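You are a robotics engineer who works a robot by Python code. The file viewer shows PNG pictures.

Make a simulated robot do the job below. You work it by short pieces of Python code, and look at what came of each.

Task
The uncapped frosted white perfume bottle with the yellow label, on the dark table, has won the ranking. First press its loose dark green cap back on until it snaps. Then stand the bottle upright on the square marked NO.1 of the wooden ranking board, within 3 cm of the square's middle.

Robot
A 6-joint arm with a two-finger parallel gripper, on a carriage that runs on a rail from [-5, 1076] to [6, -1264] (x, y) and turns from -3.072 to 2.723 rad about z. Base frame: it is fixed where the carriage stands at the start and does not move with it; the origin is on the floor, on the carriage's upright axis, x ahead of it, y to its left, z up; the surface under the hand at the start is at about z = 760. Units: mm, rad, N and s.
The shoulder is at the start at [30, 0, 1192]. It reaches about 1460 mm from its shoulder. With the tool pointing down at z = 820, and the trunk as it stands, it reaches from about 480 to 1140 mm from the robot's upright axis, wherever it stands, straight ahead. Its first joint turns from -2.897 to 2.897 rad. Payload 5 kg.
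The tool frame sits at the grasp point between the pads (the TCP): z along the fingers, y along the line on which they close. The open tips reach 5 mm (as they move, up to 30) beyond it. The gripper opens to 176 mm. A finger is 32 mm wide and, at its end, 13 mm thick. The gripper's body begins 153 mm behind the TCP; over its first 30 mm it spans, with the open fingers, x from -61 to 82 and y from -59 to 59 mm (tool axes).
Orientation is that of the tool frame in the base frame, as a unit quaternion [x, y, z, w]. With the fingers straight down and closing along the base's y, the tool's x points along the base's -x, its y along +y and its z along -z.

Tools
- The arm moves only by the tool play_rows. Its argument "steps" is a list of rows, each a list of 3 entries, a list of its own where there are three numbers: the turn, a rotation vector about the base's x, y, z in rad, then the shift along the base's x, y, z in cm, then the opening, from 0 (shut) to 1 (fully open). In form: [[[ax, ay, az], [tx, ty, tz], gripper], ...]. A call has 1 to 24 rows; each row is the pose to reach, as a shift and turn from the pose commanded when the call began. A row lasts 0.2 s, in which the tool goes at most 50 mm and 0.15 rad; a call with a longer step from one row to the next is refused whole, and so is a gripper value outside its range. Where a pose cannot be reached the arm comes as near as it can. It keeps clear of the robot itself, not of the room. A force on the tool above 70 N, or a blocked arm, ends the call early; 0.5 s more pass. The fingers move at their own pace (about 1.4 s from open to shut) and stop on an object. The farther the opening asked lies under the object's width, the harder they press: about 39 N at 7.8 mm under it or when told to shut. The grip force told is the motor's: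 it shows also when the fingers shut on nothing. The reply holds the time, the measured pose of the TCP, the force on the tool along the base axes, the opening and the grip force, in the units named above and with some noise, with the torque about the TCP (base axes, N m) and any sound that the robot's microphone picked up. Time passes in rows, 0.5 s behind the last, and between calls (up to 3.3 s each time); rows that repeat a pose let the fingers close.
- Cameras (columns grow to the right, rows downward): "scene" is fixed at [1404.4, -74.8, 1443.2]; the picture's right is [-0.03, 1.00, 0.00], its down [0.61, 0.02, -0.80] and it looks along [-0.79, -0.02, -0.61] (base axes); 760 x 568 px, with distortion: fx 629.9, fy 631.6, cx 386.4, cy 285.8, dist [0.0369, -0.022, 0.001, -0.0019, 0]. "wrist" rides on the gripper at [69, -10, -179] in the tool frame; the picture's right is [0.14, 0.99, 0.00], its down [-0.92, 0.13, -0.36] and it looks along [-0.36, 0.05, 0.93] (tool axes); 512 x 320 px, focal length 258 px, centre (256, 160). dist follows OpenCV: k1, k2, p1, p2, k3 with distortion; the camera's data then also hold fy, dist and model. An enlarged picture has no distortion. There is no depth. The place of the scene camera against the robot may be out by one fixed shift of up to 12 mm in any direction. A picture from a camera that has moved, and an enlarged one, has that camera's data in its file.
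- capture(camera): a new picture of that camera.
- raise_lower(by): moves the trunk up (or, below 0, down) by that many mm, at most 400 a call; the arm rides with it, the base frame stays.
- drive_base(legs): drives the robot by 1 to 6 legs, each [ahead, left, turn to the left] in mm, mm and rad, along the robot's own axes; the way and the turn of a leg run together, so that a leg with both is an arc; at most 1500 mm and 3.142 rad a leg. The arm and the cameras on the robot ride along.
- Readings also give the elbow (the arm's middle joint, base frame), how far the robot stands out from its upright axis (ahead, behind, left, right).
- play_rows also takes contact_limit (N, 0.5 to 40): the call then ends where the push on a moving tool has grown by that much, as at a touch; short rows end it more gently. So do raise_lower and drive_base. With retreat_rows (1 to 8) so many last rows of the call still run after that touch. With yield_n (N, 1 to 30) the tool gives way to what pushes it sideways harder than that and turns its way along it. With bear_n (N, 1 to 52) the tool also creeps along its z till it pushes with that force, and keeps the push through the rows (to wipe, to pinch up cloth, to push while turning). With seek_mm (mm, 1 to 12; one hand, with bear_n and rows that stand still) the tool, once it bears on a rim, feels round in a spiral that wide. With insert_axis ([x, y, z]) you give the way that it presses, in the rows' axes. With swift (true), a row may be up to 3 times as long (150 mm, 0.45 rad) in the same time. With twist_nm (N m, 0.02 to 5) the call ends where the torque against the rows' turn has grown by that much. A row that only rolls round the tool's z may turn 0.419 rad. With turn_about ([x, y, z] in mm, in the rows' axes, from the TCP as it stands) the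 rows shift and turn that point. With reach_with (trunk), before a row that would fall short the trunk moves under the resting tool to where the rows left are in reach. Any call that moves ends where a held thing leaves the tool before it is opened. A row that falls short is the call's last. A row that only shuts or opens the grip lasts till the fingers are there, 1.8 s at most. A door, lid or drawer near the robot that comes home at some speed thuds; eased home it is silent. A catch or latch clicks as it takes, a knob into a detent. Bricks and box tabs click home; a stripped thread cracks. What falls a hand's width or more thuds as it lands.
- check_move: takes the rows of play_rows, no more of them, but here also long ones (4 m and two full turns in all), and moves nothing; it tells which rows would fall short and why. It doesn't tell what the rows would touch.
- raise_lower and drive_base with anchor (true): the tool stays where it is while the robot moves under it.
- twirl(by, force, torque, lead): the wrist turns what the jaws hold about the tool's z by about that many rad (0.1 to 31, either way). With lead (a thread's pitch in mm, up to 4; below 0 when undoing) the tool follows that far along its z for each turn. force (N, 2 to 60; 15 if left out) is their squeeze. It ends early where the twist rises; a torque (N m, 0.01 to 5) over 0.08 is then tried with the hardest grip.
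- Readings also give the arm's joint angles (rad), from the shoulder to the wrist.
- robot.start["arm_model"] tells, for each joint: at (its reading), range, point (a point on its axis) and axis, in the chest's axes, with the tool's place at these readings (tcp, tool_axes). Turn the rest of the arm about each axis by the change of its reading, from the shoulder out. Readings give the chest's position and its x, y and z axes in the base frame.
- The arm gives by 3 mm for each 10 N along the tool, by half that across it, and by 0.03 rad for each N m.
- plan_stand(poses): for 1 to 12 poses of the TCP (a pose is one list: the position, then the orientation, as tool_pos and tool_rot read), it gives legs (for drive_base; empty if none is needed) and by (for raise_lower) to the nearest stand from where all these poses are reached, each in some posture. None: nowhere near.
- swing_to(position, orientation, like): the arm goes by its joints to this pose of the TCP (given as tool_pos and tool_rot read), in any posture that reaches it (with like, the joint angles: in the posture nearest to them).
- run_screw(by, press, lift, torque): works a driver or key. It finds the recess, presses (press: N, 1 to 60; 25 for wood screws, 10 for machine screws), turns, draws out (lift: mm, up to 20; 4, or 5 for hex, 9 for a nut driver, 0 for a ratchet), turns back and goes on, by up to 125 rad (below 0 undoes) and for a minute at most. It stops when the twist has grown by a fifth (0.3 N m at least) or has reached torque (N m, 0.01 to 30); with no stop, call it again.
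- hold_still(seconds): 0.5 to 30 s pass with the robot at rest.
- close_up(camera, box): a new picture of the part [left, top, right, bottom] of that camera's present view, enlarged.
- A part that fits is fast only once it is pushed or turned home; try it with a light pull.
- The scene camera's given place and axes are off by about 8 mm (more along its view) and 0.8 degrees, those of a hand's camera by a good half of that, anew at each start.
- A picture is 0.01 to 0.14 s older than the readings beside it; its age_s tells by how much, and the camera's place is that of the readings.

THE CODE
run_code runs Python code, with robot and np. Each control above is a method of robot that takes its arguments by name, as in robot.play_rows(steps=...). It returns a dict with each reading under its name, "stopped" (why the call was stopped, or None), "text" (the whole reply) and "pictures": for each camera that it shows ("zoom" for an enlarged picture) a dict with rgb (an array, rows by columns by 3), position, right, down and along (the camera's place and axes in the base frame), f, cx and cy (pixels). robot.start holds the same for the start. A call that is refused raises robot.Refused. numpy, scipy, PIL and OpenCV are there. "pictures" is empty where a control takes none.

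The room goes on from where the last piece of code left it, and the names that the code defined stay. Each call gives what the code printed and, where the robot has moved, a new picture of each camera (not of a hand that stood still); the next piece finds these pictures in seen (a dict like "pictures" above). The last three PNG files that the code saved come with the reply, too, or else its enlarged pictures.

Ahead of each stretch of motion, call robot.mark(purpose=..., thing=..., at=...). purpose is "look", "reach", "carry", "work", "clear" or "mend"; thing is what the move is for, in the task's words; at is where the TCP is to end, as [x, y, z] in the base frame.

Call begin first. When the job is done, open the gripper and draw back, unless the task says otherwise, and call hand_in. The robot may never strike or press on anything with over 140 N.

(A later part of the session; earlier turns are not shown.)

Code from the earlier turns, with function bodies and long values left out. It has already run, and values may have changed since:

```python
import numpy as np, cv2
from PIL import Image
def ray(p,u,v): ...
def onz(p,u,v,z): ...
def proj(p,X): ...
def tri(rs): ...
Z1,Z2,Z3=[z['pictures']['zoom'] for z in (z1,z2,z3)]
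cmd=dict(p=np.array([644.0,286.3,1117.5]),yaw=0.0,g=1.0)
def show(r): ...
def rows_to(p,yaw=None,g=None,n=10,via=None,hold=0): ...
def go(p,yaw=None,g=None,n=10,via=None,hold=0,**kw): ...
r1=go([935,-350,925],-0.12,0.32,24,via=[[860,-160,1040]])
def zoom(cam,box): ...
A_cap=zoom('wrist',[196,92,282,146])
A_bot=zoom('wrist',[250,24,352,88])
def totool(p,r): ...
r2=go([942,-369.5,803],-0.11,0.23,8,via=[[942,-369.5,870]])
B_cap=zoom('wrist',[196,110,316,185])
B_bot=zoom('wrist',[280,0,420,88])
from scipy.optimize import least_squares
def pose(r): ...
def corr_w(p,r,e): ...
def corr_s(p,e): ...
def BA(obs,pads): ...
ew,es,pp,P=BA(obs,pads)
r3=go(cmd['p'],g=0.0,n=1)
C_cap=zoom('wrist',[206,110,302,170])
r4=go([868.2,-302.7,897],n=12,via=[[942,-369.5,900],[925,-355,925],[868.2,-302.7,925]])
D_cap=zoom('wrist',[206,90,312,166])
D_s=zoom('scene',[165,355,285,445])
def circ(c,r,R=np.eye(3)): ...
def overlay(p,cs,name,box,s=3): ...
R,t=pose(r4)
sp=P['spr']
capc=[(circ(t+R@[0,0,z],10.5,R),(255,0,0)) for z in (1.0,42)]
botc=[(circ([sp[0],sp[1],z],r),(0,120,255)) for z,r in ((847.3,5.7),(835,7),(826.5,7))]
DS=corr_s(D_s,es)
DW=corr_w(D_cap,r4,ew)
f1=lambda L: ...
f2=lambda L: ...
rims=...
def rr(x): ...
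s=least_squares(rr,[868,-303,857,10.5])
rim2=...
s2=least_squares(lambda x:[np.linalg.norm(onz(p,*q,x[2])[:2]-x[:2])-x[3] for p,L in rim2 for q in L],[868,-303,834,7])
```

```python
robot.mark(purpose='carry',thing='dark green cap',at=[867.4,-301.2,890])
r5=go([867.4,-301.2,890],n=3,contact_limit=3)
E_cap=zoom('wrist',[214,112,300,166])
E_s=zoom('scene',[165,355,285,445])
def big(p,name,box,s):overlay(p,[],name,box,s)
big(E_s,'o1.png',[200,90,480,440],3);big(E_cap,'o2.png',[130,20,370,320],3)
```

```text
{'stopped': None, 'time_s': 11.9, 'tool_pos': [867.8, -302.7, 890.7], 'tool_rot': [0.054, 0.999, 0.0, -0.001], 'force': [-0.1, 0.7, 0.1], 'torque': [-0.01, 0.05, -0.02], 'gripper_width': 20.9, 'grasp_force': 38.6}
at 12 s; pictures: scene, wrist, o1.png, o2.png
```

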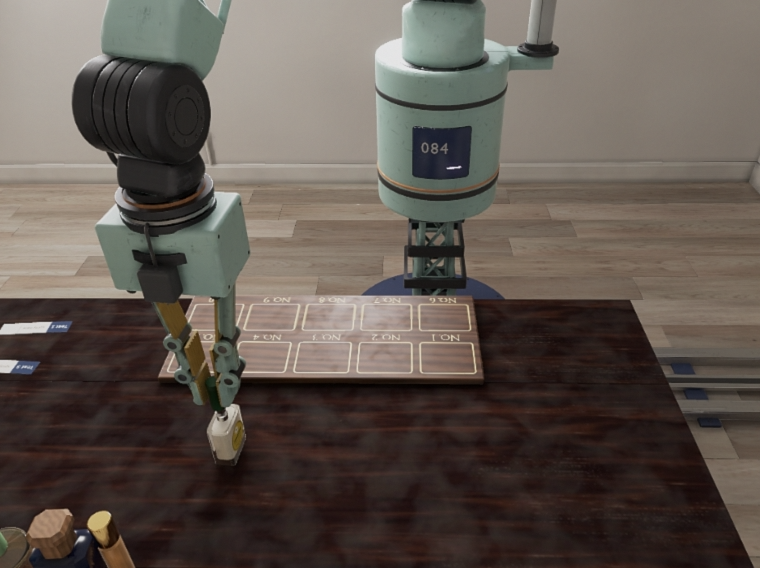

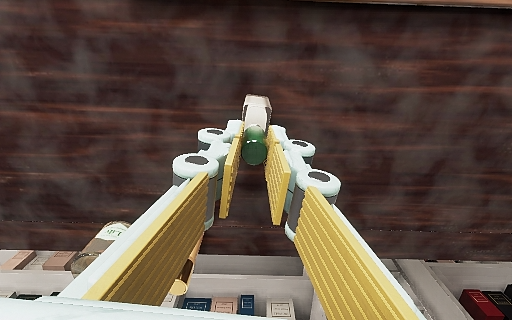

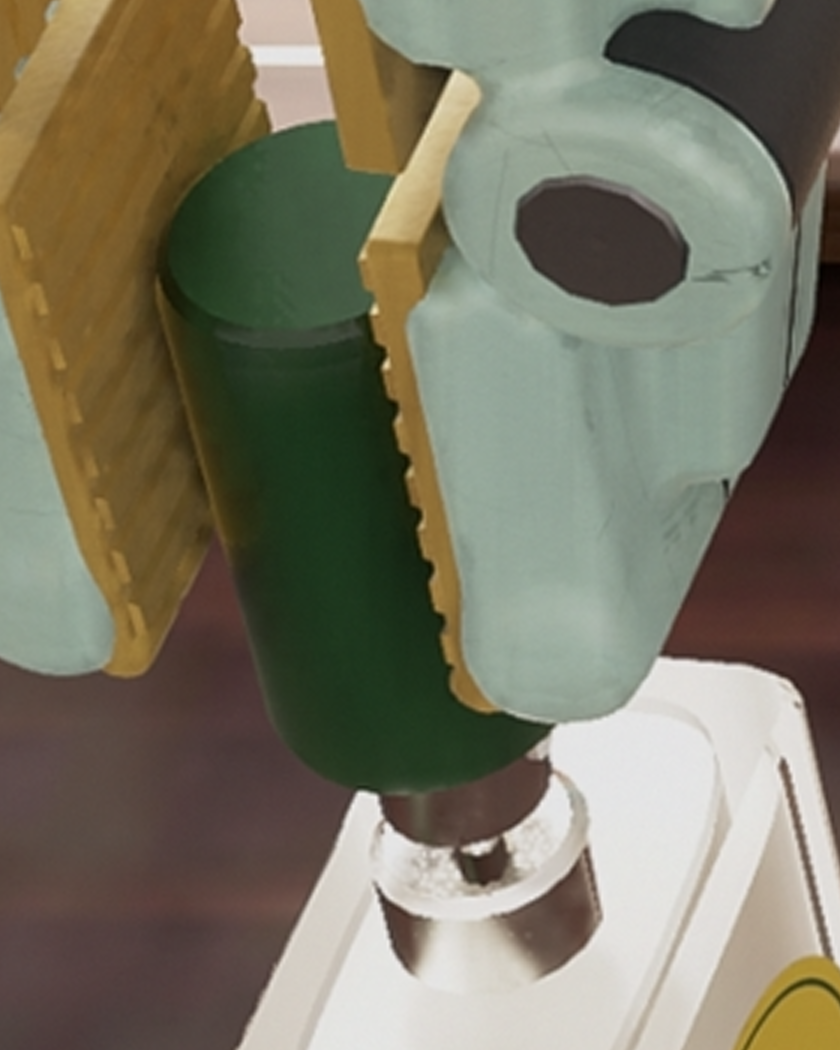

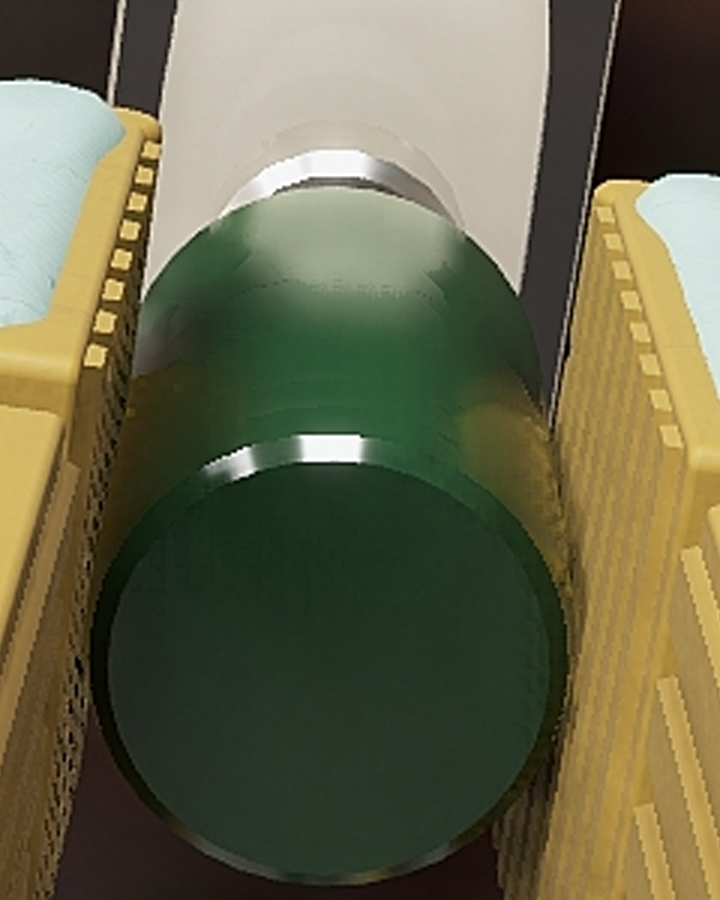

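```python
ES=corr_s(E_s,es);EW=corr_w(E_cap,r5,ew)
f3=lambda L:[(130+u/3,20+v/3) for u,v in L]
rims=[(ES,0,f1([(278,735),(303,764),(345,787),(392,794),(440,789),(490,770),(530,746),(552,727)])),
      (ES,1,f1([(160,258),(179,200),(204,172),(254,139),(329,121),(294,348),(364,335)])),
      (EW,0,f3([(143,305),(175,255),(220,215),(280,192),(340,185),(400,197),(465,232),(520,300),(540,370)])),
      (EW,1,f3([(91,655),(568,660),(330,434),(330,885),(205,468),(160,822),(497,820)]))]
s=least_squares(rr,[868,-303,850,10.5]);print(s.x,np.array(s.fun))
rim2=[rim2[0],(EW,f3([(222,212),(250,178),(290,156),(335,149),(385,160),(430,190),(452,220)]))]
s2=least_squares(lambda x:[np.linalg.norm(onz(p,*q,x[2])[:2]-x[:2])-x[3] for p,L in rim2 for q in L],[868,-303,834,7]);print(s2.x,s2.fun)
```

```text
[ 869.05 -302.74  850.42   10.1 ] [ 0.1   0.01  0.11  0.1   0.04 -0.22 -0.24 -0.21  0.02  0.05  0.06  0.09
 -0.3   0.11  0.05  0.11  0.1   0.17  0.06  0.11  0.07  0.13  0.21  0.3
 -0.3  -0.07 -0.25 -0.04 -0.34 -0.03 -0.02]
[ 868.1  -302.63  833.92    7.11] [-0.16  0.08  0.04  0.09 -0.14 -0.    0.14  0.12 -0.03  0.06  0.06  0.03
 -0.06 -0.1  -0.12]
at 12 s; pictures: none, as the robot has not moved
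```

```python
robot.mark(purpose='work',thing='dark green cap',at=[866.7,-301.2,865])
rows=[[[0,0,0],[-0.07,0,-d/10],0.0] for d in (2,5,8,11,13,15,16.5,18,19.5,21,22,23,24,25)]
r6=robot.play_rows(steps=rows,contact_limit=4);print(r6['text'])
F_s=zoom('scene',[165,375,285,465]);F_cap=zoom('wrist',[206,90,312,166])
```

```text
time_s: 14.0
tool_pos: [866.8, -300.9, 876.8]
tool_rot: [0.054, 0.999, 0.0, -0.001]
force: [-0.3, 0.2, 0.3]
torque: [0.01, -0.03, -0.01]
gripper_width: 20.9
grasp_force: 38.4
joint angles: [0.346, 0.941, 0.0, 1.497, -0.002, 0.703, -0.236]
elbow: [549.3, -186.2, 1538.1]
joints allow a turn about the tool's z of: [3.142, -2.793]
trunk travel left (down, up): [-159.0, 191.0]
robot x, y, heading: [1.4, -1.2, 0.004]
stands out: [936.0, 247.0, 1307.0, 1495.0]
chest position: [-0.7, 0.3, 1191.7]
chest axes: [[1.0, 0.0, 0.0], [0.0, 1.0, 0.0], [0.0, 0.0, 1.0]]
stopped in row 8: the force on the tool changed by as much as was asked; the commanded pose now lies on the row's line, as far along as the tool got
at 14 s; pictures: scene, wrist, 034_zoom.png, 035_zoom.png
```

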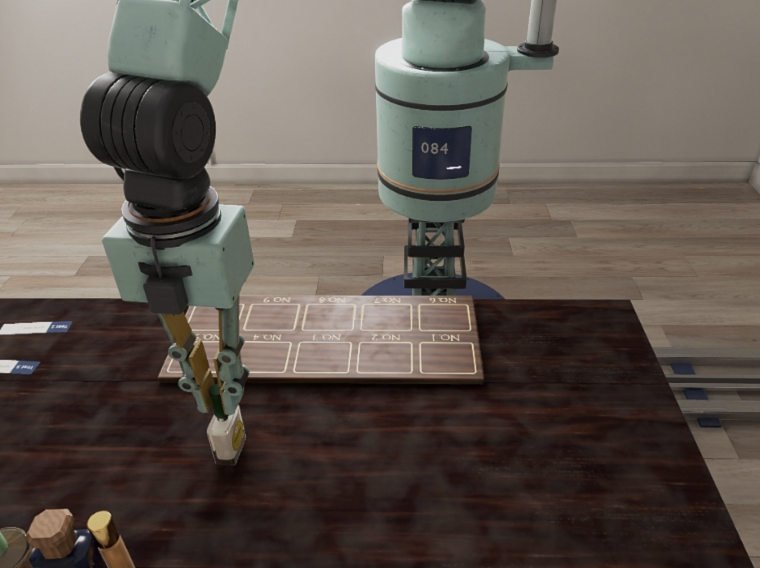

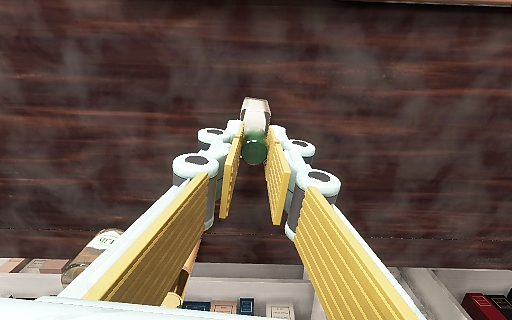

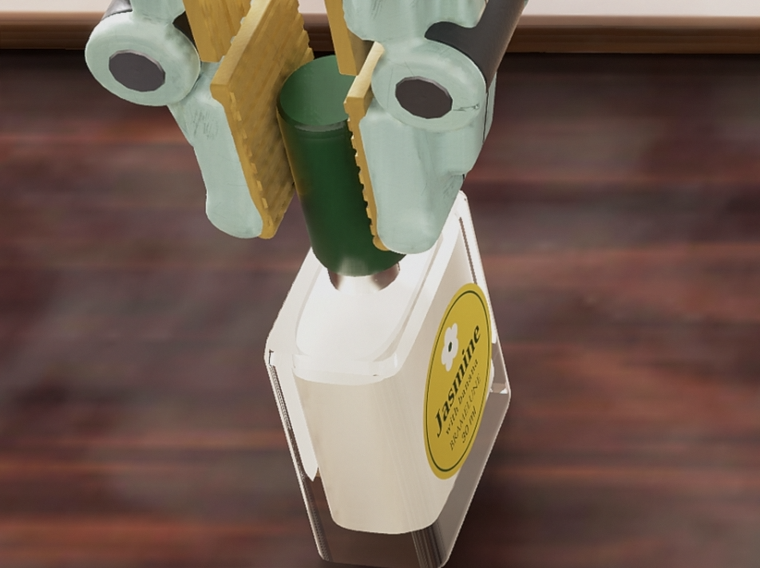

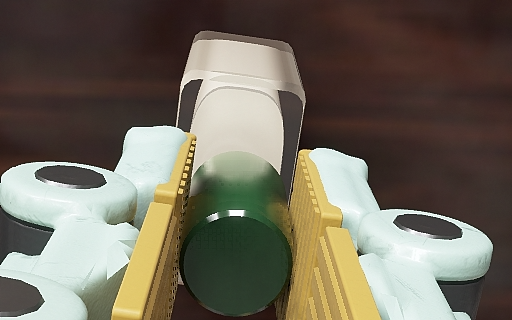

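```python
G_s=zoom('scene',[165,355,285,445]);G_cap=zoom('wrist',[214,95,300,149])
GS=corr_s(G_s,es);GW=corr_w(G_cap,r6,ew)
cs=[(circ([868.2,-302.6,z],r),c) for z,r,c in ((836,10.1,(255,0,0)),(876.8,10.1,(255,0,0)),(826.5,7.1,(0,120,255)))]
overlay(GS,cs,'o1.png',[200,90,480,440],3);overlay(GW,cs,'o2.png',[130,0,400,320],3)
```

```text
at 14 s; pictures: o1.png, o2.png
```

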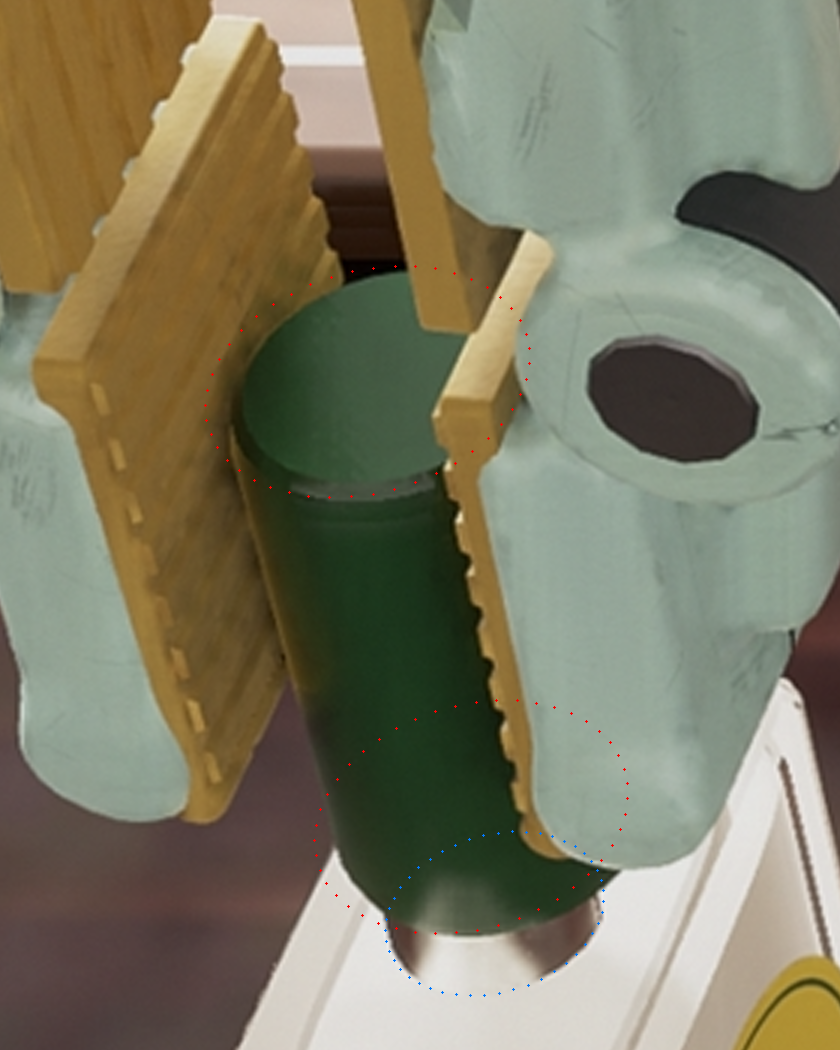

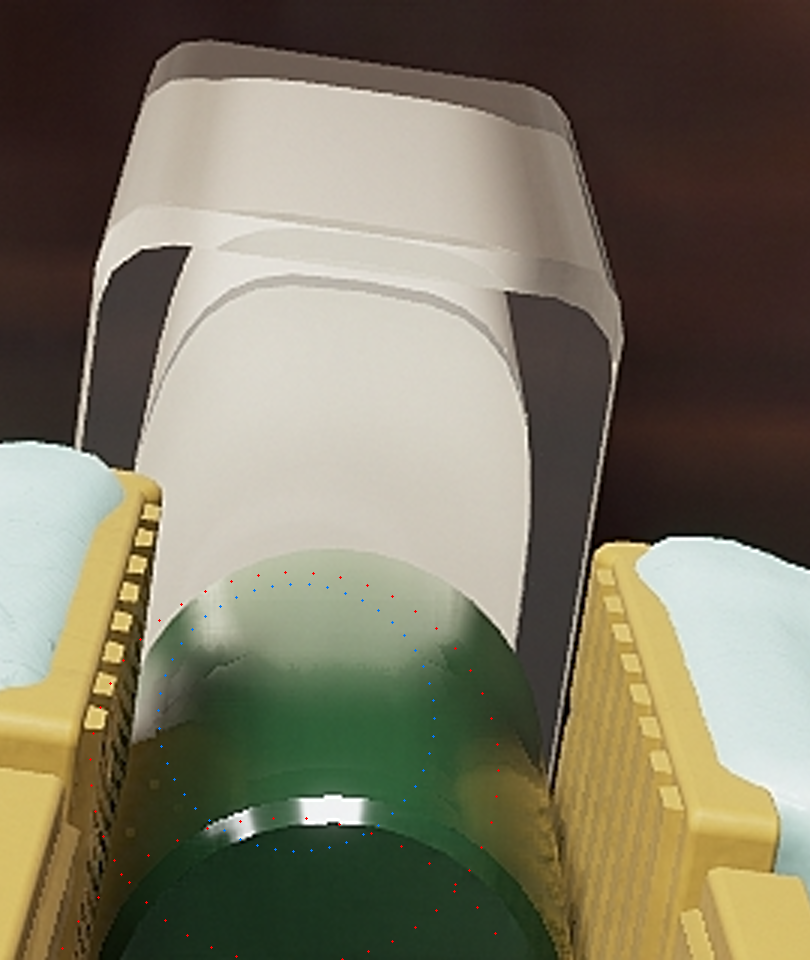

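```python
f4=lambda L:[(130+u/3,v/3) for u,v in L]
rims=[(GS,0,f1([(345,875),(380,910),(420,929),(465,935),(520,928),(570,905),(600,886),(620,870)])),
      (GS,1,f1([(231,410),(252,350),(280,319),(330,289),(405,271),(365,501),(437,487)])),
      (GW,0,f4([(143,668),(175,617),(220,578),(280,554),(340,548),(400,560),(465,595),(520,662),(540,732)]))]
s=least_squares(rr,[868,-303,836,10.5]);print(s.x,np.array(s.fun))
d=np.array([868.2,-302.6])-s.x[:2];print(d)
assert np.linalg.norm(d)<3
robot.mark(purpose='work',thing='dark green cap',at=[867.6,-302.7,877])
r7=robot.play_rows(steps=[[[0,0,0],[d[0]/10,d[1]/10,0.03],0.0]]);show(r7)
G_s=zoom('scene',[165,355,285,445]);G_cap=zoom('wrist',[214,95,300,149])
GS=corr_s(G_s,es);GW=corr_w(G_cap,r7,ew)
overlay(GS,cs,'o1.png',[200,90,480,440],3);overlay(GW,cs,'o2.png',[130,0,400,320],3)
```

```text
[ 867.37 -301.02  835.2    10.25] [ 0.25 -0.01  0.05  0.05 -0.   -0.35 -0.34 -0.22  0.18  0.07  0.07 -0.1
 -0.44  0.17  0.   -0.23 -0.13 -0.01  0.01  0.07  0.09  0.19  0.3   0.34]
[ 0.83 -1.58]
{'stopped': None, 'time_s': 14.4, 'tool_pos': [867.7, -303.5, 876.4], 'tool_rot': [0.054, 0.999, 0.001, -0.001], 'force': [-0.1, 0.8, -0.6], 'torque': [0.04, -0.01, 0.0], 'gripper_width': 20.9, 'grasp_force': 38.5}
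at 14 s; pictures: scene, wrist, o1.png, o2.png
```

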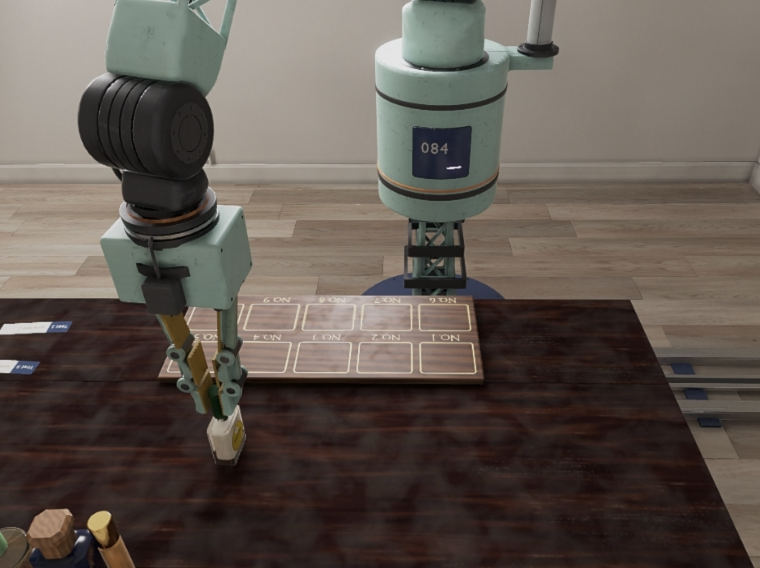

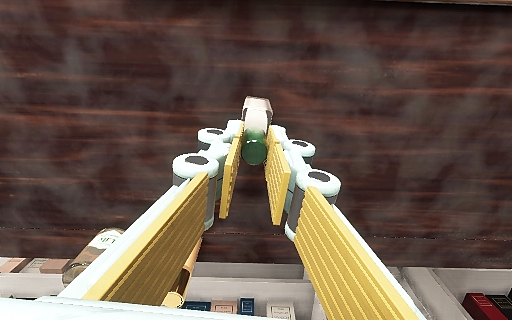

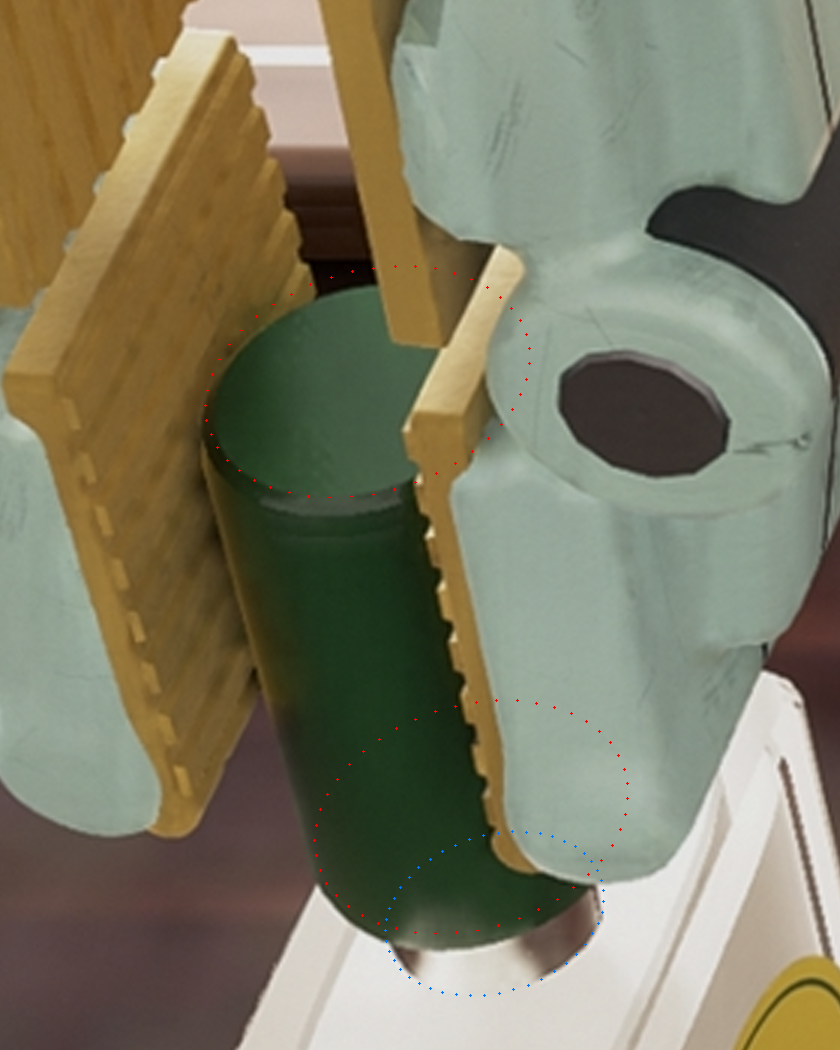

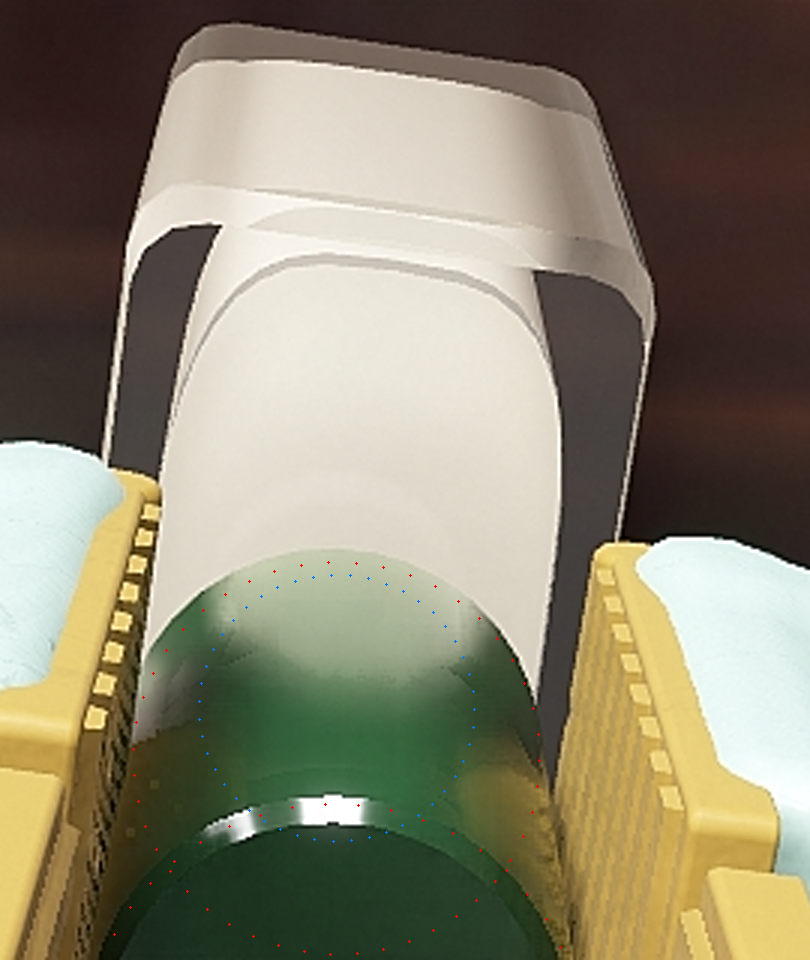

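```python
robot.mark(purpose='work',thing='dark green cap',at=[867.6,-302.7,868])
rows=[[[0,0,0],[0,0,-d/10],0.0] for d in range(1,18)]
r8=robot.play_rows(steps=rows,contact_limit=25);print(r8['text'])
H_s=zoom('scene',[165,385,285,475]);H_cap=zoom('wrist',[206,90,312,166])
```

```text
time_s: 18.1
tool_pos: [867.9, -303.6, 867.9]
tool_rot: [0.054, 0.999, 0.001, 0.0]
force: [-4.1, 2.2, 21.3]
torque: [0.1, 0.1, 0.02]
gripper_width: 20.9
grasp_force: 38.7
joint angles: [0.349, 0.953, 0.0, 1.492, 0.003, 0.698, -0.244]
elbow: [549.9, -189.5, 1530.7]
joints allow a turn about the tool's z of: [3.142, -2.793]
trunk travel left (down, up): [-159.0, 191.0]
robot x, y, heading: [1.4, -1.2, 0.004]
stands out: [937.0, 247.0, 1306.0, 1495.0]
chest position: [-1.3, 0.5, 1193.8]
chest axes: [[1.0, 0.0001, 0.0009], [-0.0001, 1.0, -0.0003], [-0.0009, 0.0003, 1.0]]
heard: snap
at 18 s; pictures: scene, wrist, 044_zoom.png, 045_zoom.png
```

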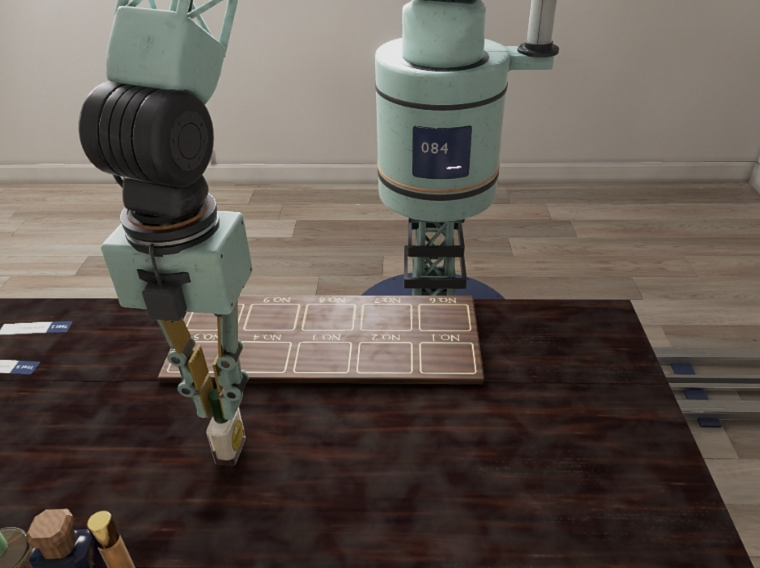

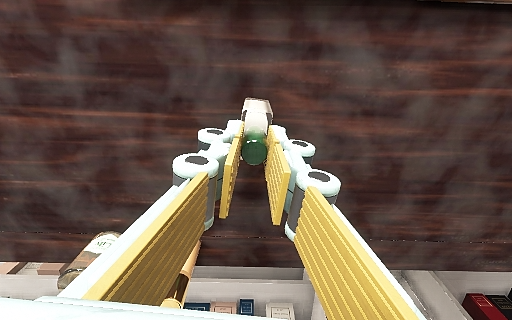

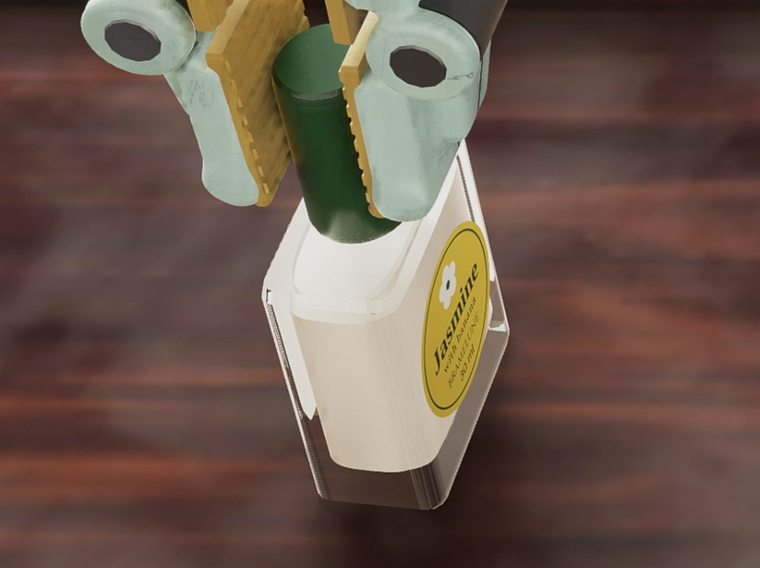

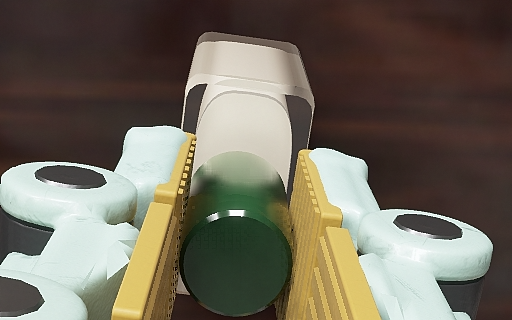

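```python
robot.mark(purpose='work',thing='dark green cap',at=[867.7,-303,876])
cmd['p']=np.array([867.6,-303.0,859.5])
r9=go([867.6,-303.0,876],n=5,hold=2);print(r9['text'])
I_s=zoom('scene',[165,385,285,475]);I_cap=zoom('wrist',[206,90,312,166])
Z3c=corr_s(Z3,es)
sq=np.array([onz(Z3c,*q,774.3) for q in [(265,298),(566,299),(586,473),(269,472)]]);print(sq,sq.mean(0))
```

```text
{'stopped': None, 'time_s': 19.7, 'tool_pos': [868.0, -303.0, 875.9], 'tool_rot': [0.055, 0.999, 0.0, 0.0], 'force': [-0.6, -0.1, -1.2], 'torque': [-0.02, -0.05, 0.01], 'gripper_width': 20.9, 'grasp_force': 38.8}
time_s: 19.7
tool_pos: [868.0, -303.0, 875.9]
tool_rot: [0.055, 0.999, 0.0, 0.0]
force: [-0.6, -0.1, -1.2]
mean force: [0.05, -0.26, -1.32]
torque: [-0.02, -0.05, 0.01]
gripper_width: 20.9
grasp_force: 38.8
joint angles: [0.347, 0.942, 0.0, 1.492, -0.002, 0.707, -0.239]
elbow: [549.9, -187.8, 1538.7]
joints allow a turn about the tool's z of: [3.142, -2.793]
trunk travel left (down, up): [-159.0, 191.0]
robot x, y, heading: [1.4, -1.2, 0.004]
stands out: [937.0, 247.0, 1307.0, 1495.0]
chest position: [0.1, -0.7, 1192.7]
chest axes: [[1.0, 0.0, 0.0], [0.0, 1.0, 0.0], [0.0, 0.0, 1.0]]
[[666.27 -50.36 774.3 ]
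 [665.19  31.69 774.3 ]
 [731.96  31.2  774.3 ]
 [733.13 -50.51 774.3 ]] [699.14  -9.5  774.3 ]
at 20 s; pictures: scene, wrist, 048_zoom.png, 049_zoom.png
```

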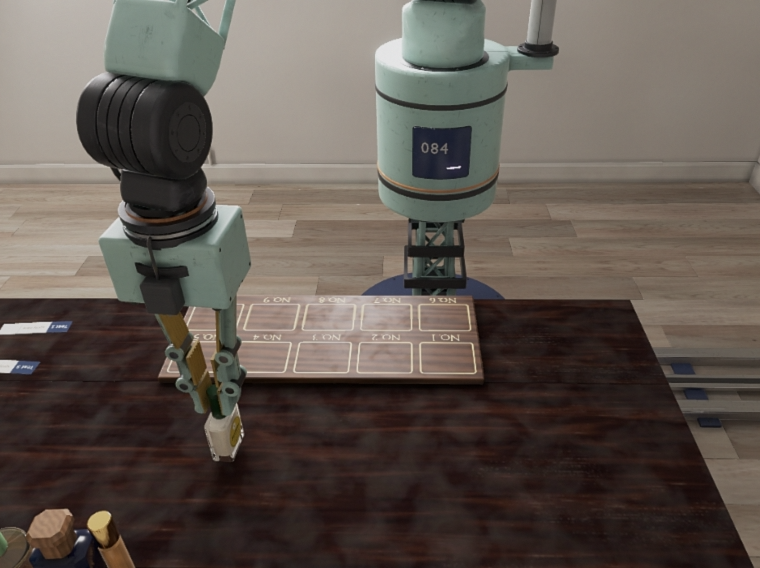

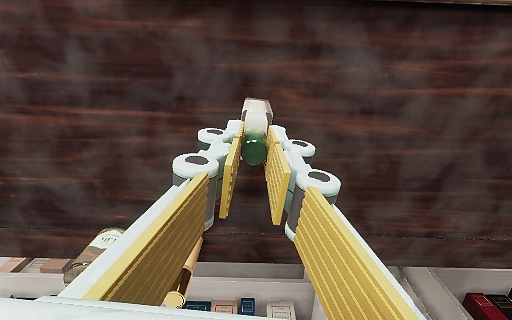

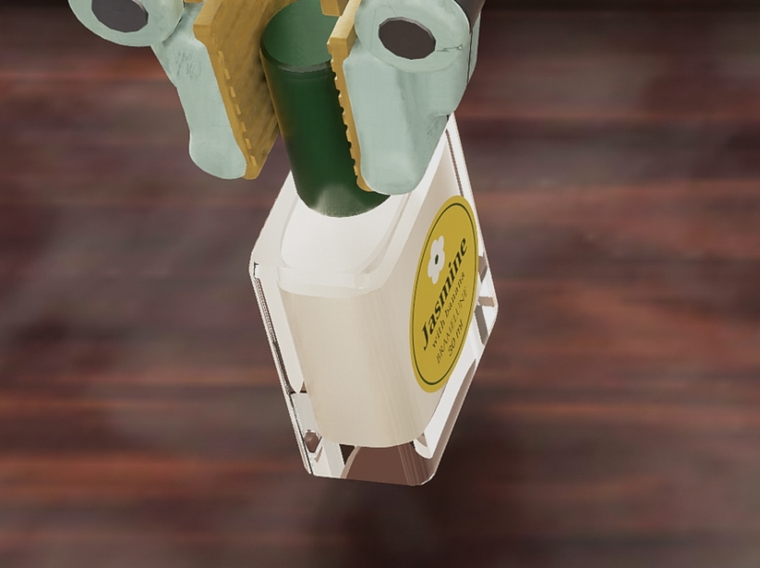

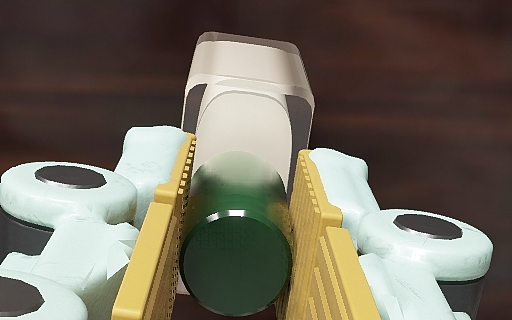

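```python
robot.mark(purpose='carry',thing='perfume bottle',at=[699,-9.5,881])
r10=go([699,-9.5,892],yaw=-0.01,n=18,via=[[860,-290,918],[703,-16,926]])
if not r10['stopped']:
    rows=[[[0,0,0],[0,0,-d/10],0.0] for d in (2.5,5,7,8.5,10,11.5,13,14.5,16,17.5)]
    r11=robot.play_rows(steps=rows,contact_limit=3.5);print(r11['text'])
J_s=zoom('scene',[380,280,520,390])
```

```text
{'stopped': None, 'time_s': 23.6, 'tool_pos': [697.0, -9.0, 892.8], 'tool_rot': [0.005, 1.0, 0.002, 0.0], 'force': [0.4, 0.3, -1.8], 'torque': [0.02, 0.03, 0.0], 'gripper_width': 20.9, 'grasp_force': 38.6}
time_s: 25.8
tool_pos: [698.3, -10.6, 881.0]
tool_rot: [0.005, 1.0, -0.002, 0.0]
force: [-0.1, 0.4, -1.2]
torque: [0.03, -0.03, -0.02]
gripper_width: 20.9
grasp_force: 38.8
joint angles: [0.014, 0.738, 0.0, 2.068, -0.007, 0.333, 0.002]
elbow: [501.3, -7.2, 1643.6]
joints allow a turn about the tool's z of: [2.967, -2.967]
trunk travel left (down, up): [-159.0, 191.0]
robot x, y, heading: [1.4, -1.2, 0.004]
stands out: [759.0, 247.0, 1307.0, 1495.0]
chest position: [0.1, -0.7, 1192.7]
chest axes: [[1.0, 0.0, 0.0], [0.0, 1.0, 0.0], [0.0, 0.0, 1.0]]
stopped in row 8: the force on the tool changed by as much as was asked; the commanded pose now lies on the row's line, as far along as the tool got
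at 26 s; pictures: scene, wrist, 053_zoom.png
```

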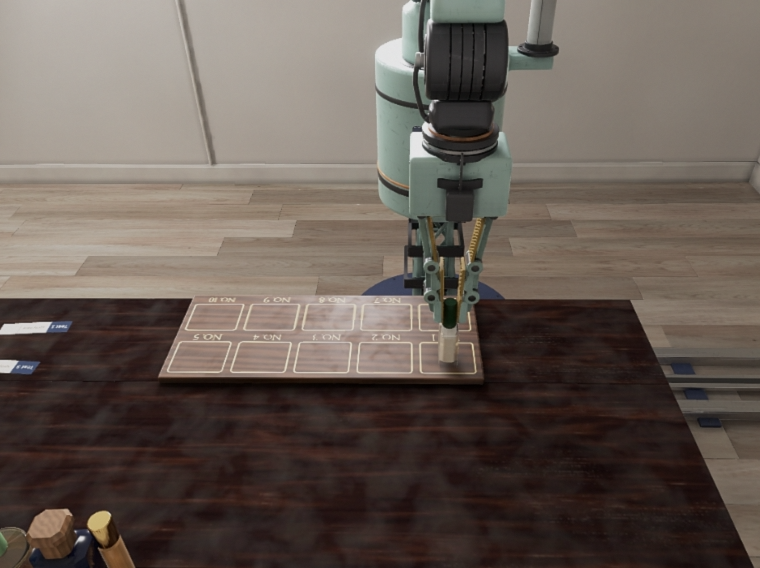

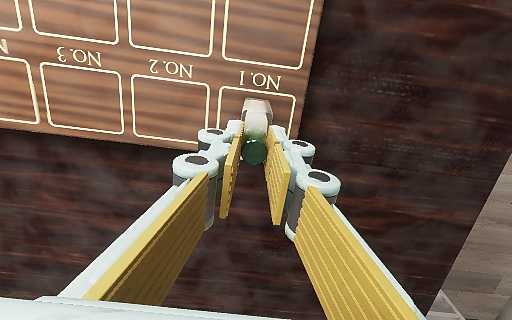

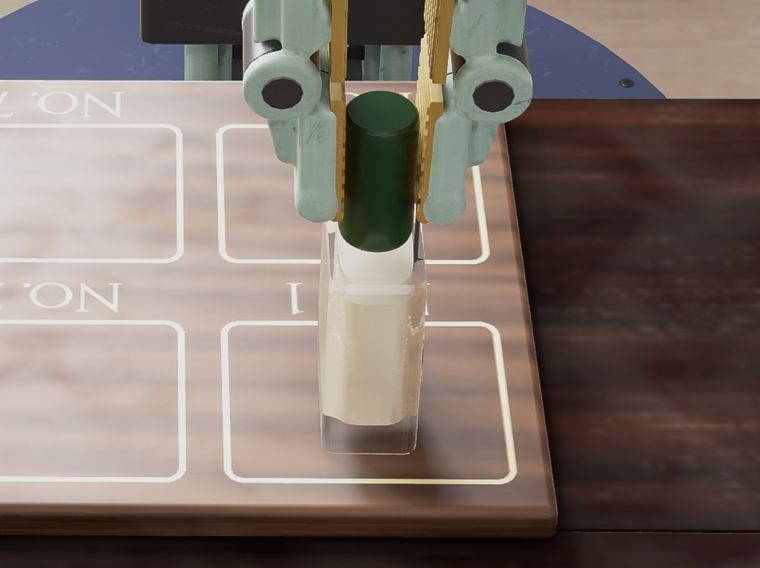

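```python
robot.mark(purpose='clear',thing='perfume bottle',at=[699,-9.5,1011])
rows=[[[0,0,0],[0,0,-0.05],0.14],[[0,0,0],[0,0,-0.05],0.3]]
for i in range(1,9):
    t=i/8;rows.append([[0,0,0],[0,0,13*(3*t*t-2*t**3)],min(0.45,0.3+0.05*i)])
r12=robot.play_rows(steps=rows);print(r12['text'])
K_s=zoom('scene',[380,280,520,390]);K_w=zoom('wrist',[200,55,320,135])
print(tri([ray(corr_s(K_s,es),382,115),ray(corr_s(J_s,es),370,454)]) if False else onz(corr_s(K_s,es),370,454,774.3))
```

```text
time_s: 29.0
tool_pos: [699.6, -9.5, 1010.7]
tool_rot: [0.005, 1.0, -0.002, 0.003]
force: [-0.4, 0.1, 0.9]
torque: [0.01, 0.0, 0.0]
gripper_width: 79.3
grasp_force: 0.0
joint angles: [0.012, 0.557, 0.0, 2.03, -0.005, 0.55, 0.002]
elbow: [412.5, -6.0, 1718.6]
joints allow a turn about the tool's z of: [2.967, -2.967]
trunk travel left (down, up): [-159.0, 191.0]
robot x, y, heading: [1.4, -1.2, 0.004]
stands out: [760.0, 247.0, 1307.0, 1495.0]
chest position: [0.0, -0.7, 1192.7]
chest axes: [[1.0, 0.0, 0.0001], [0.0, 1.0, 0.0], [-0.0001, 0.0, 1.0]]
[721.52  -9.36 774.3 ]
at 29 s; pictures: scene, wrist, 056_zoom.png, 057_zoom.png
```

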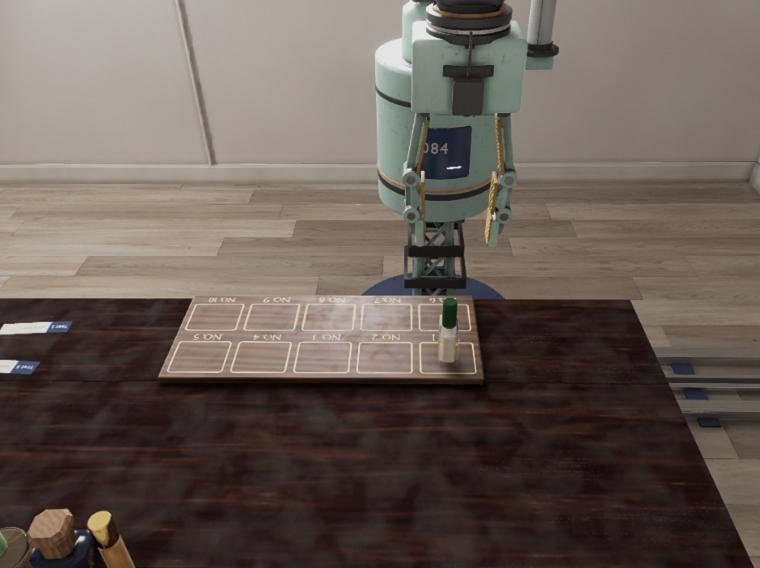

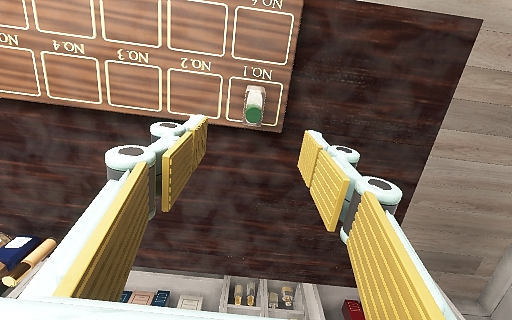

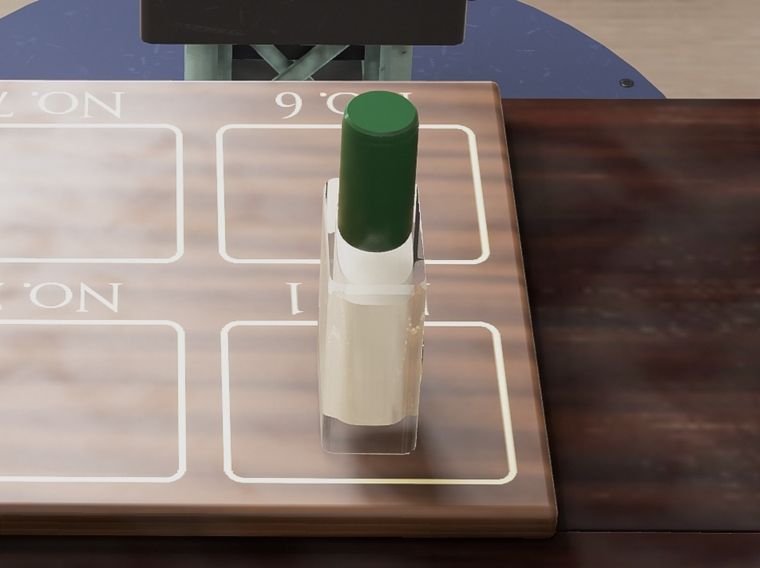

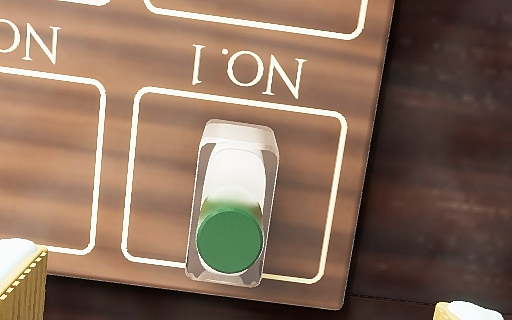

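Request:
hand_in()

```text
Handed in.
```

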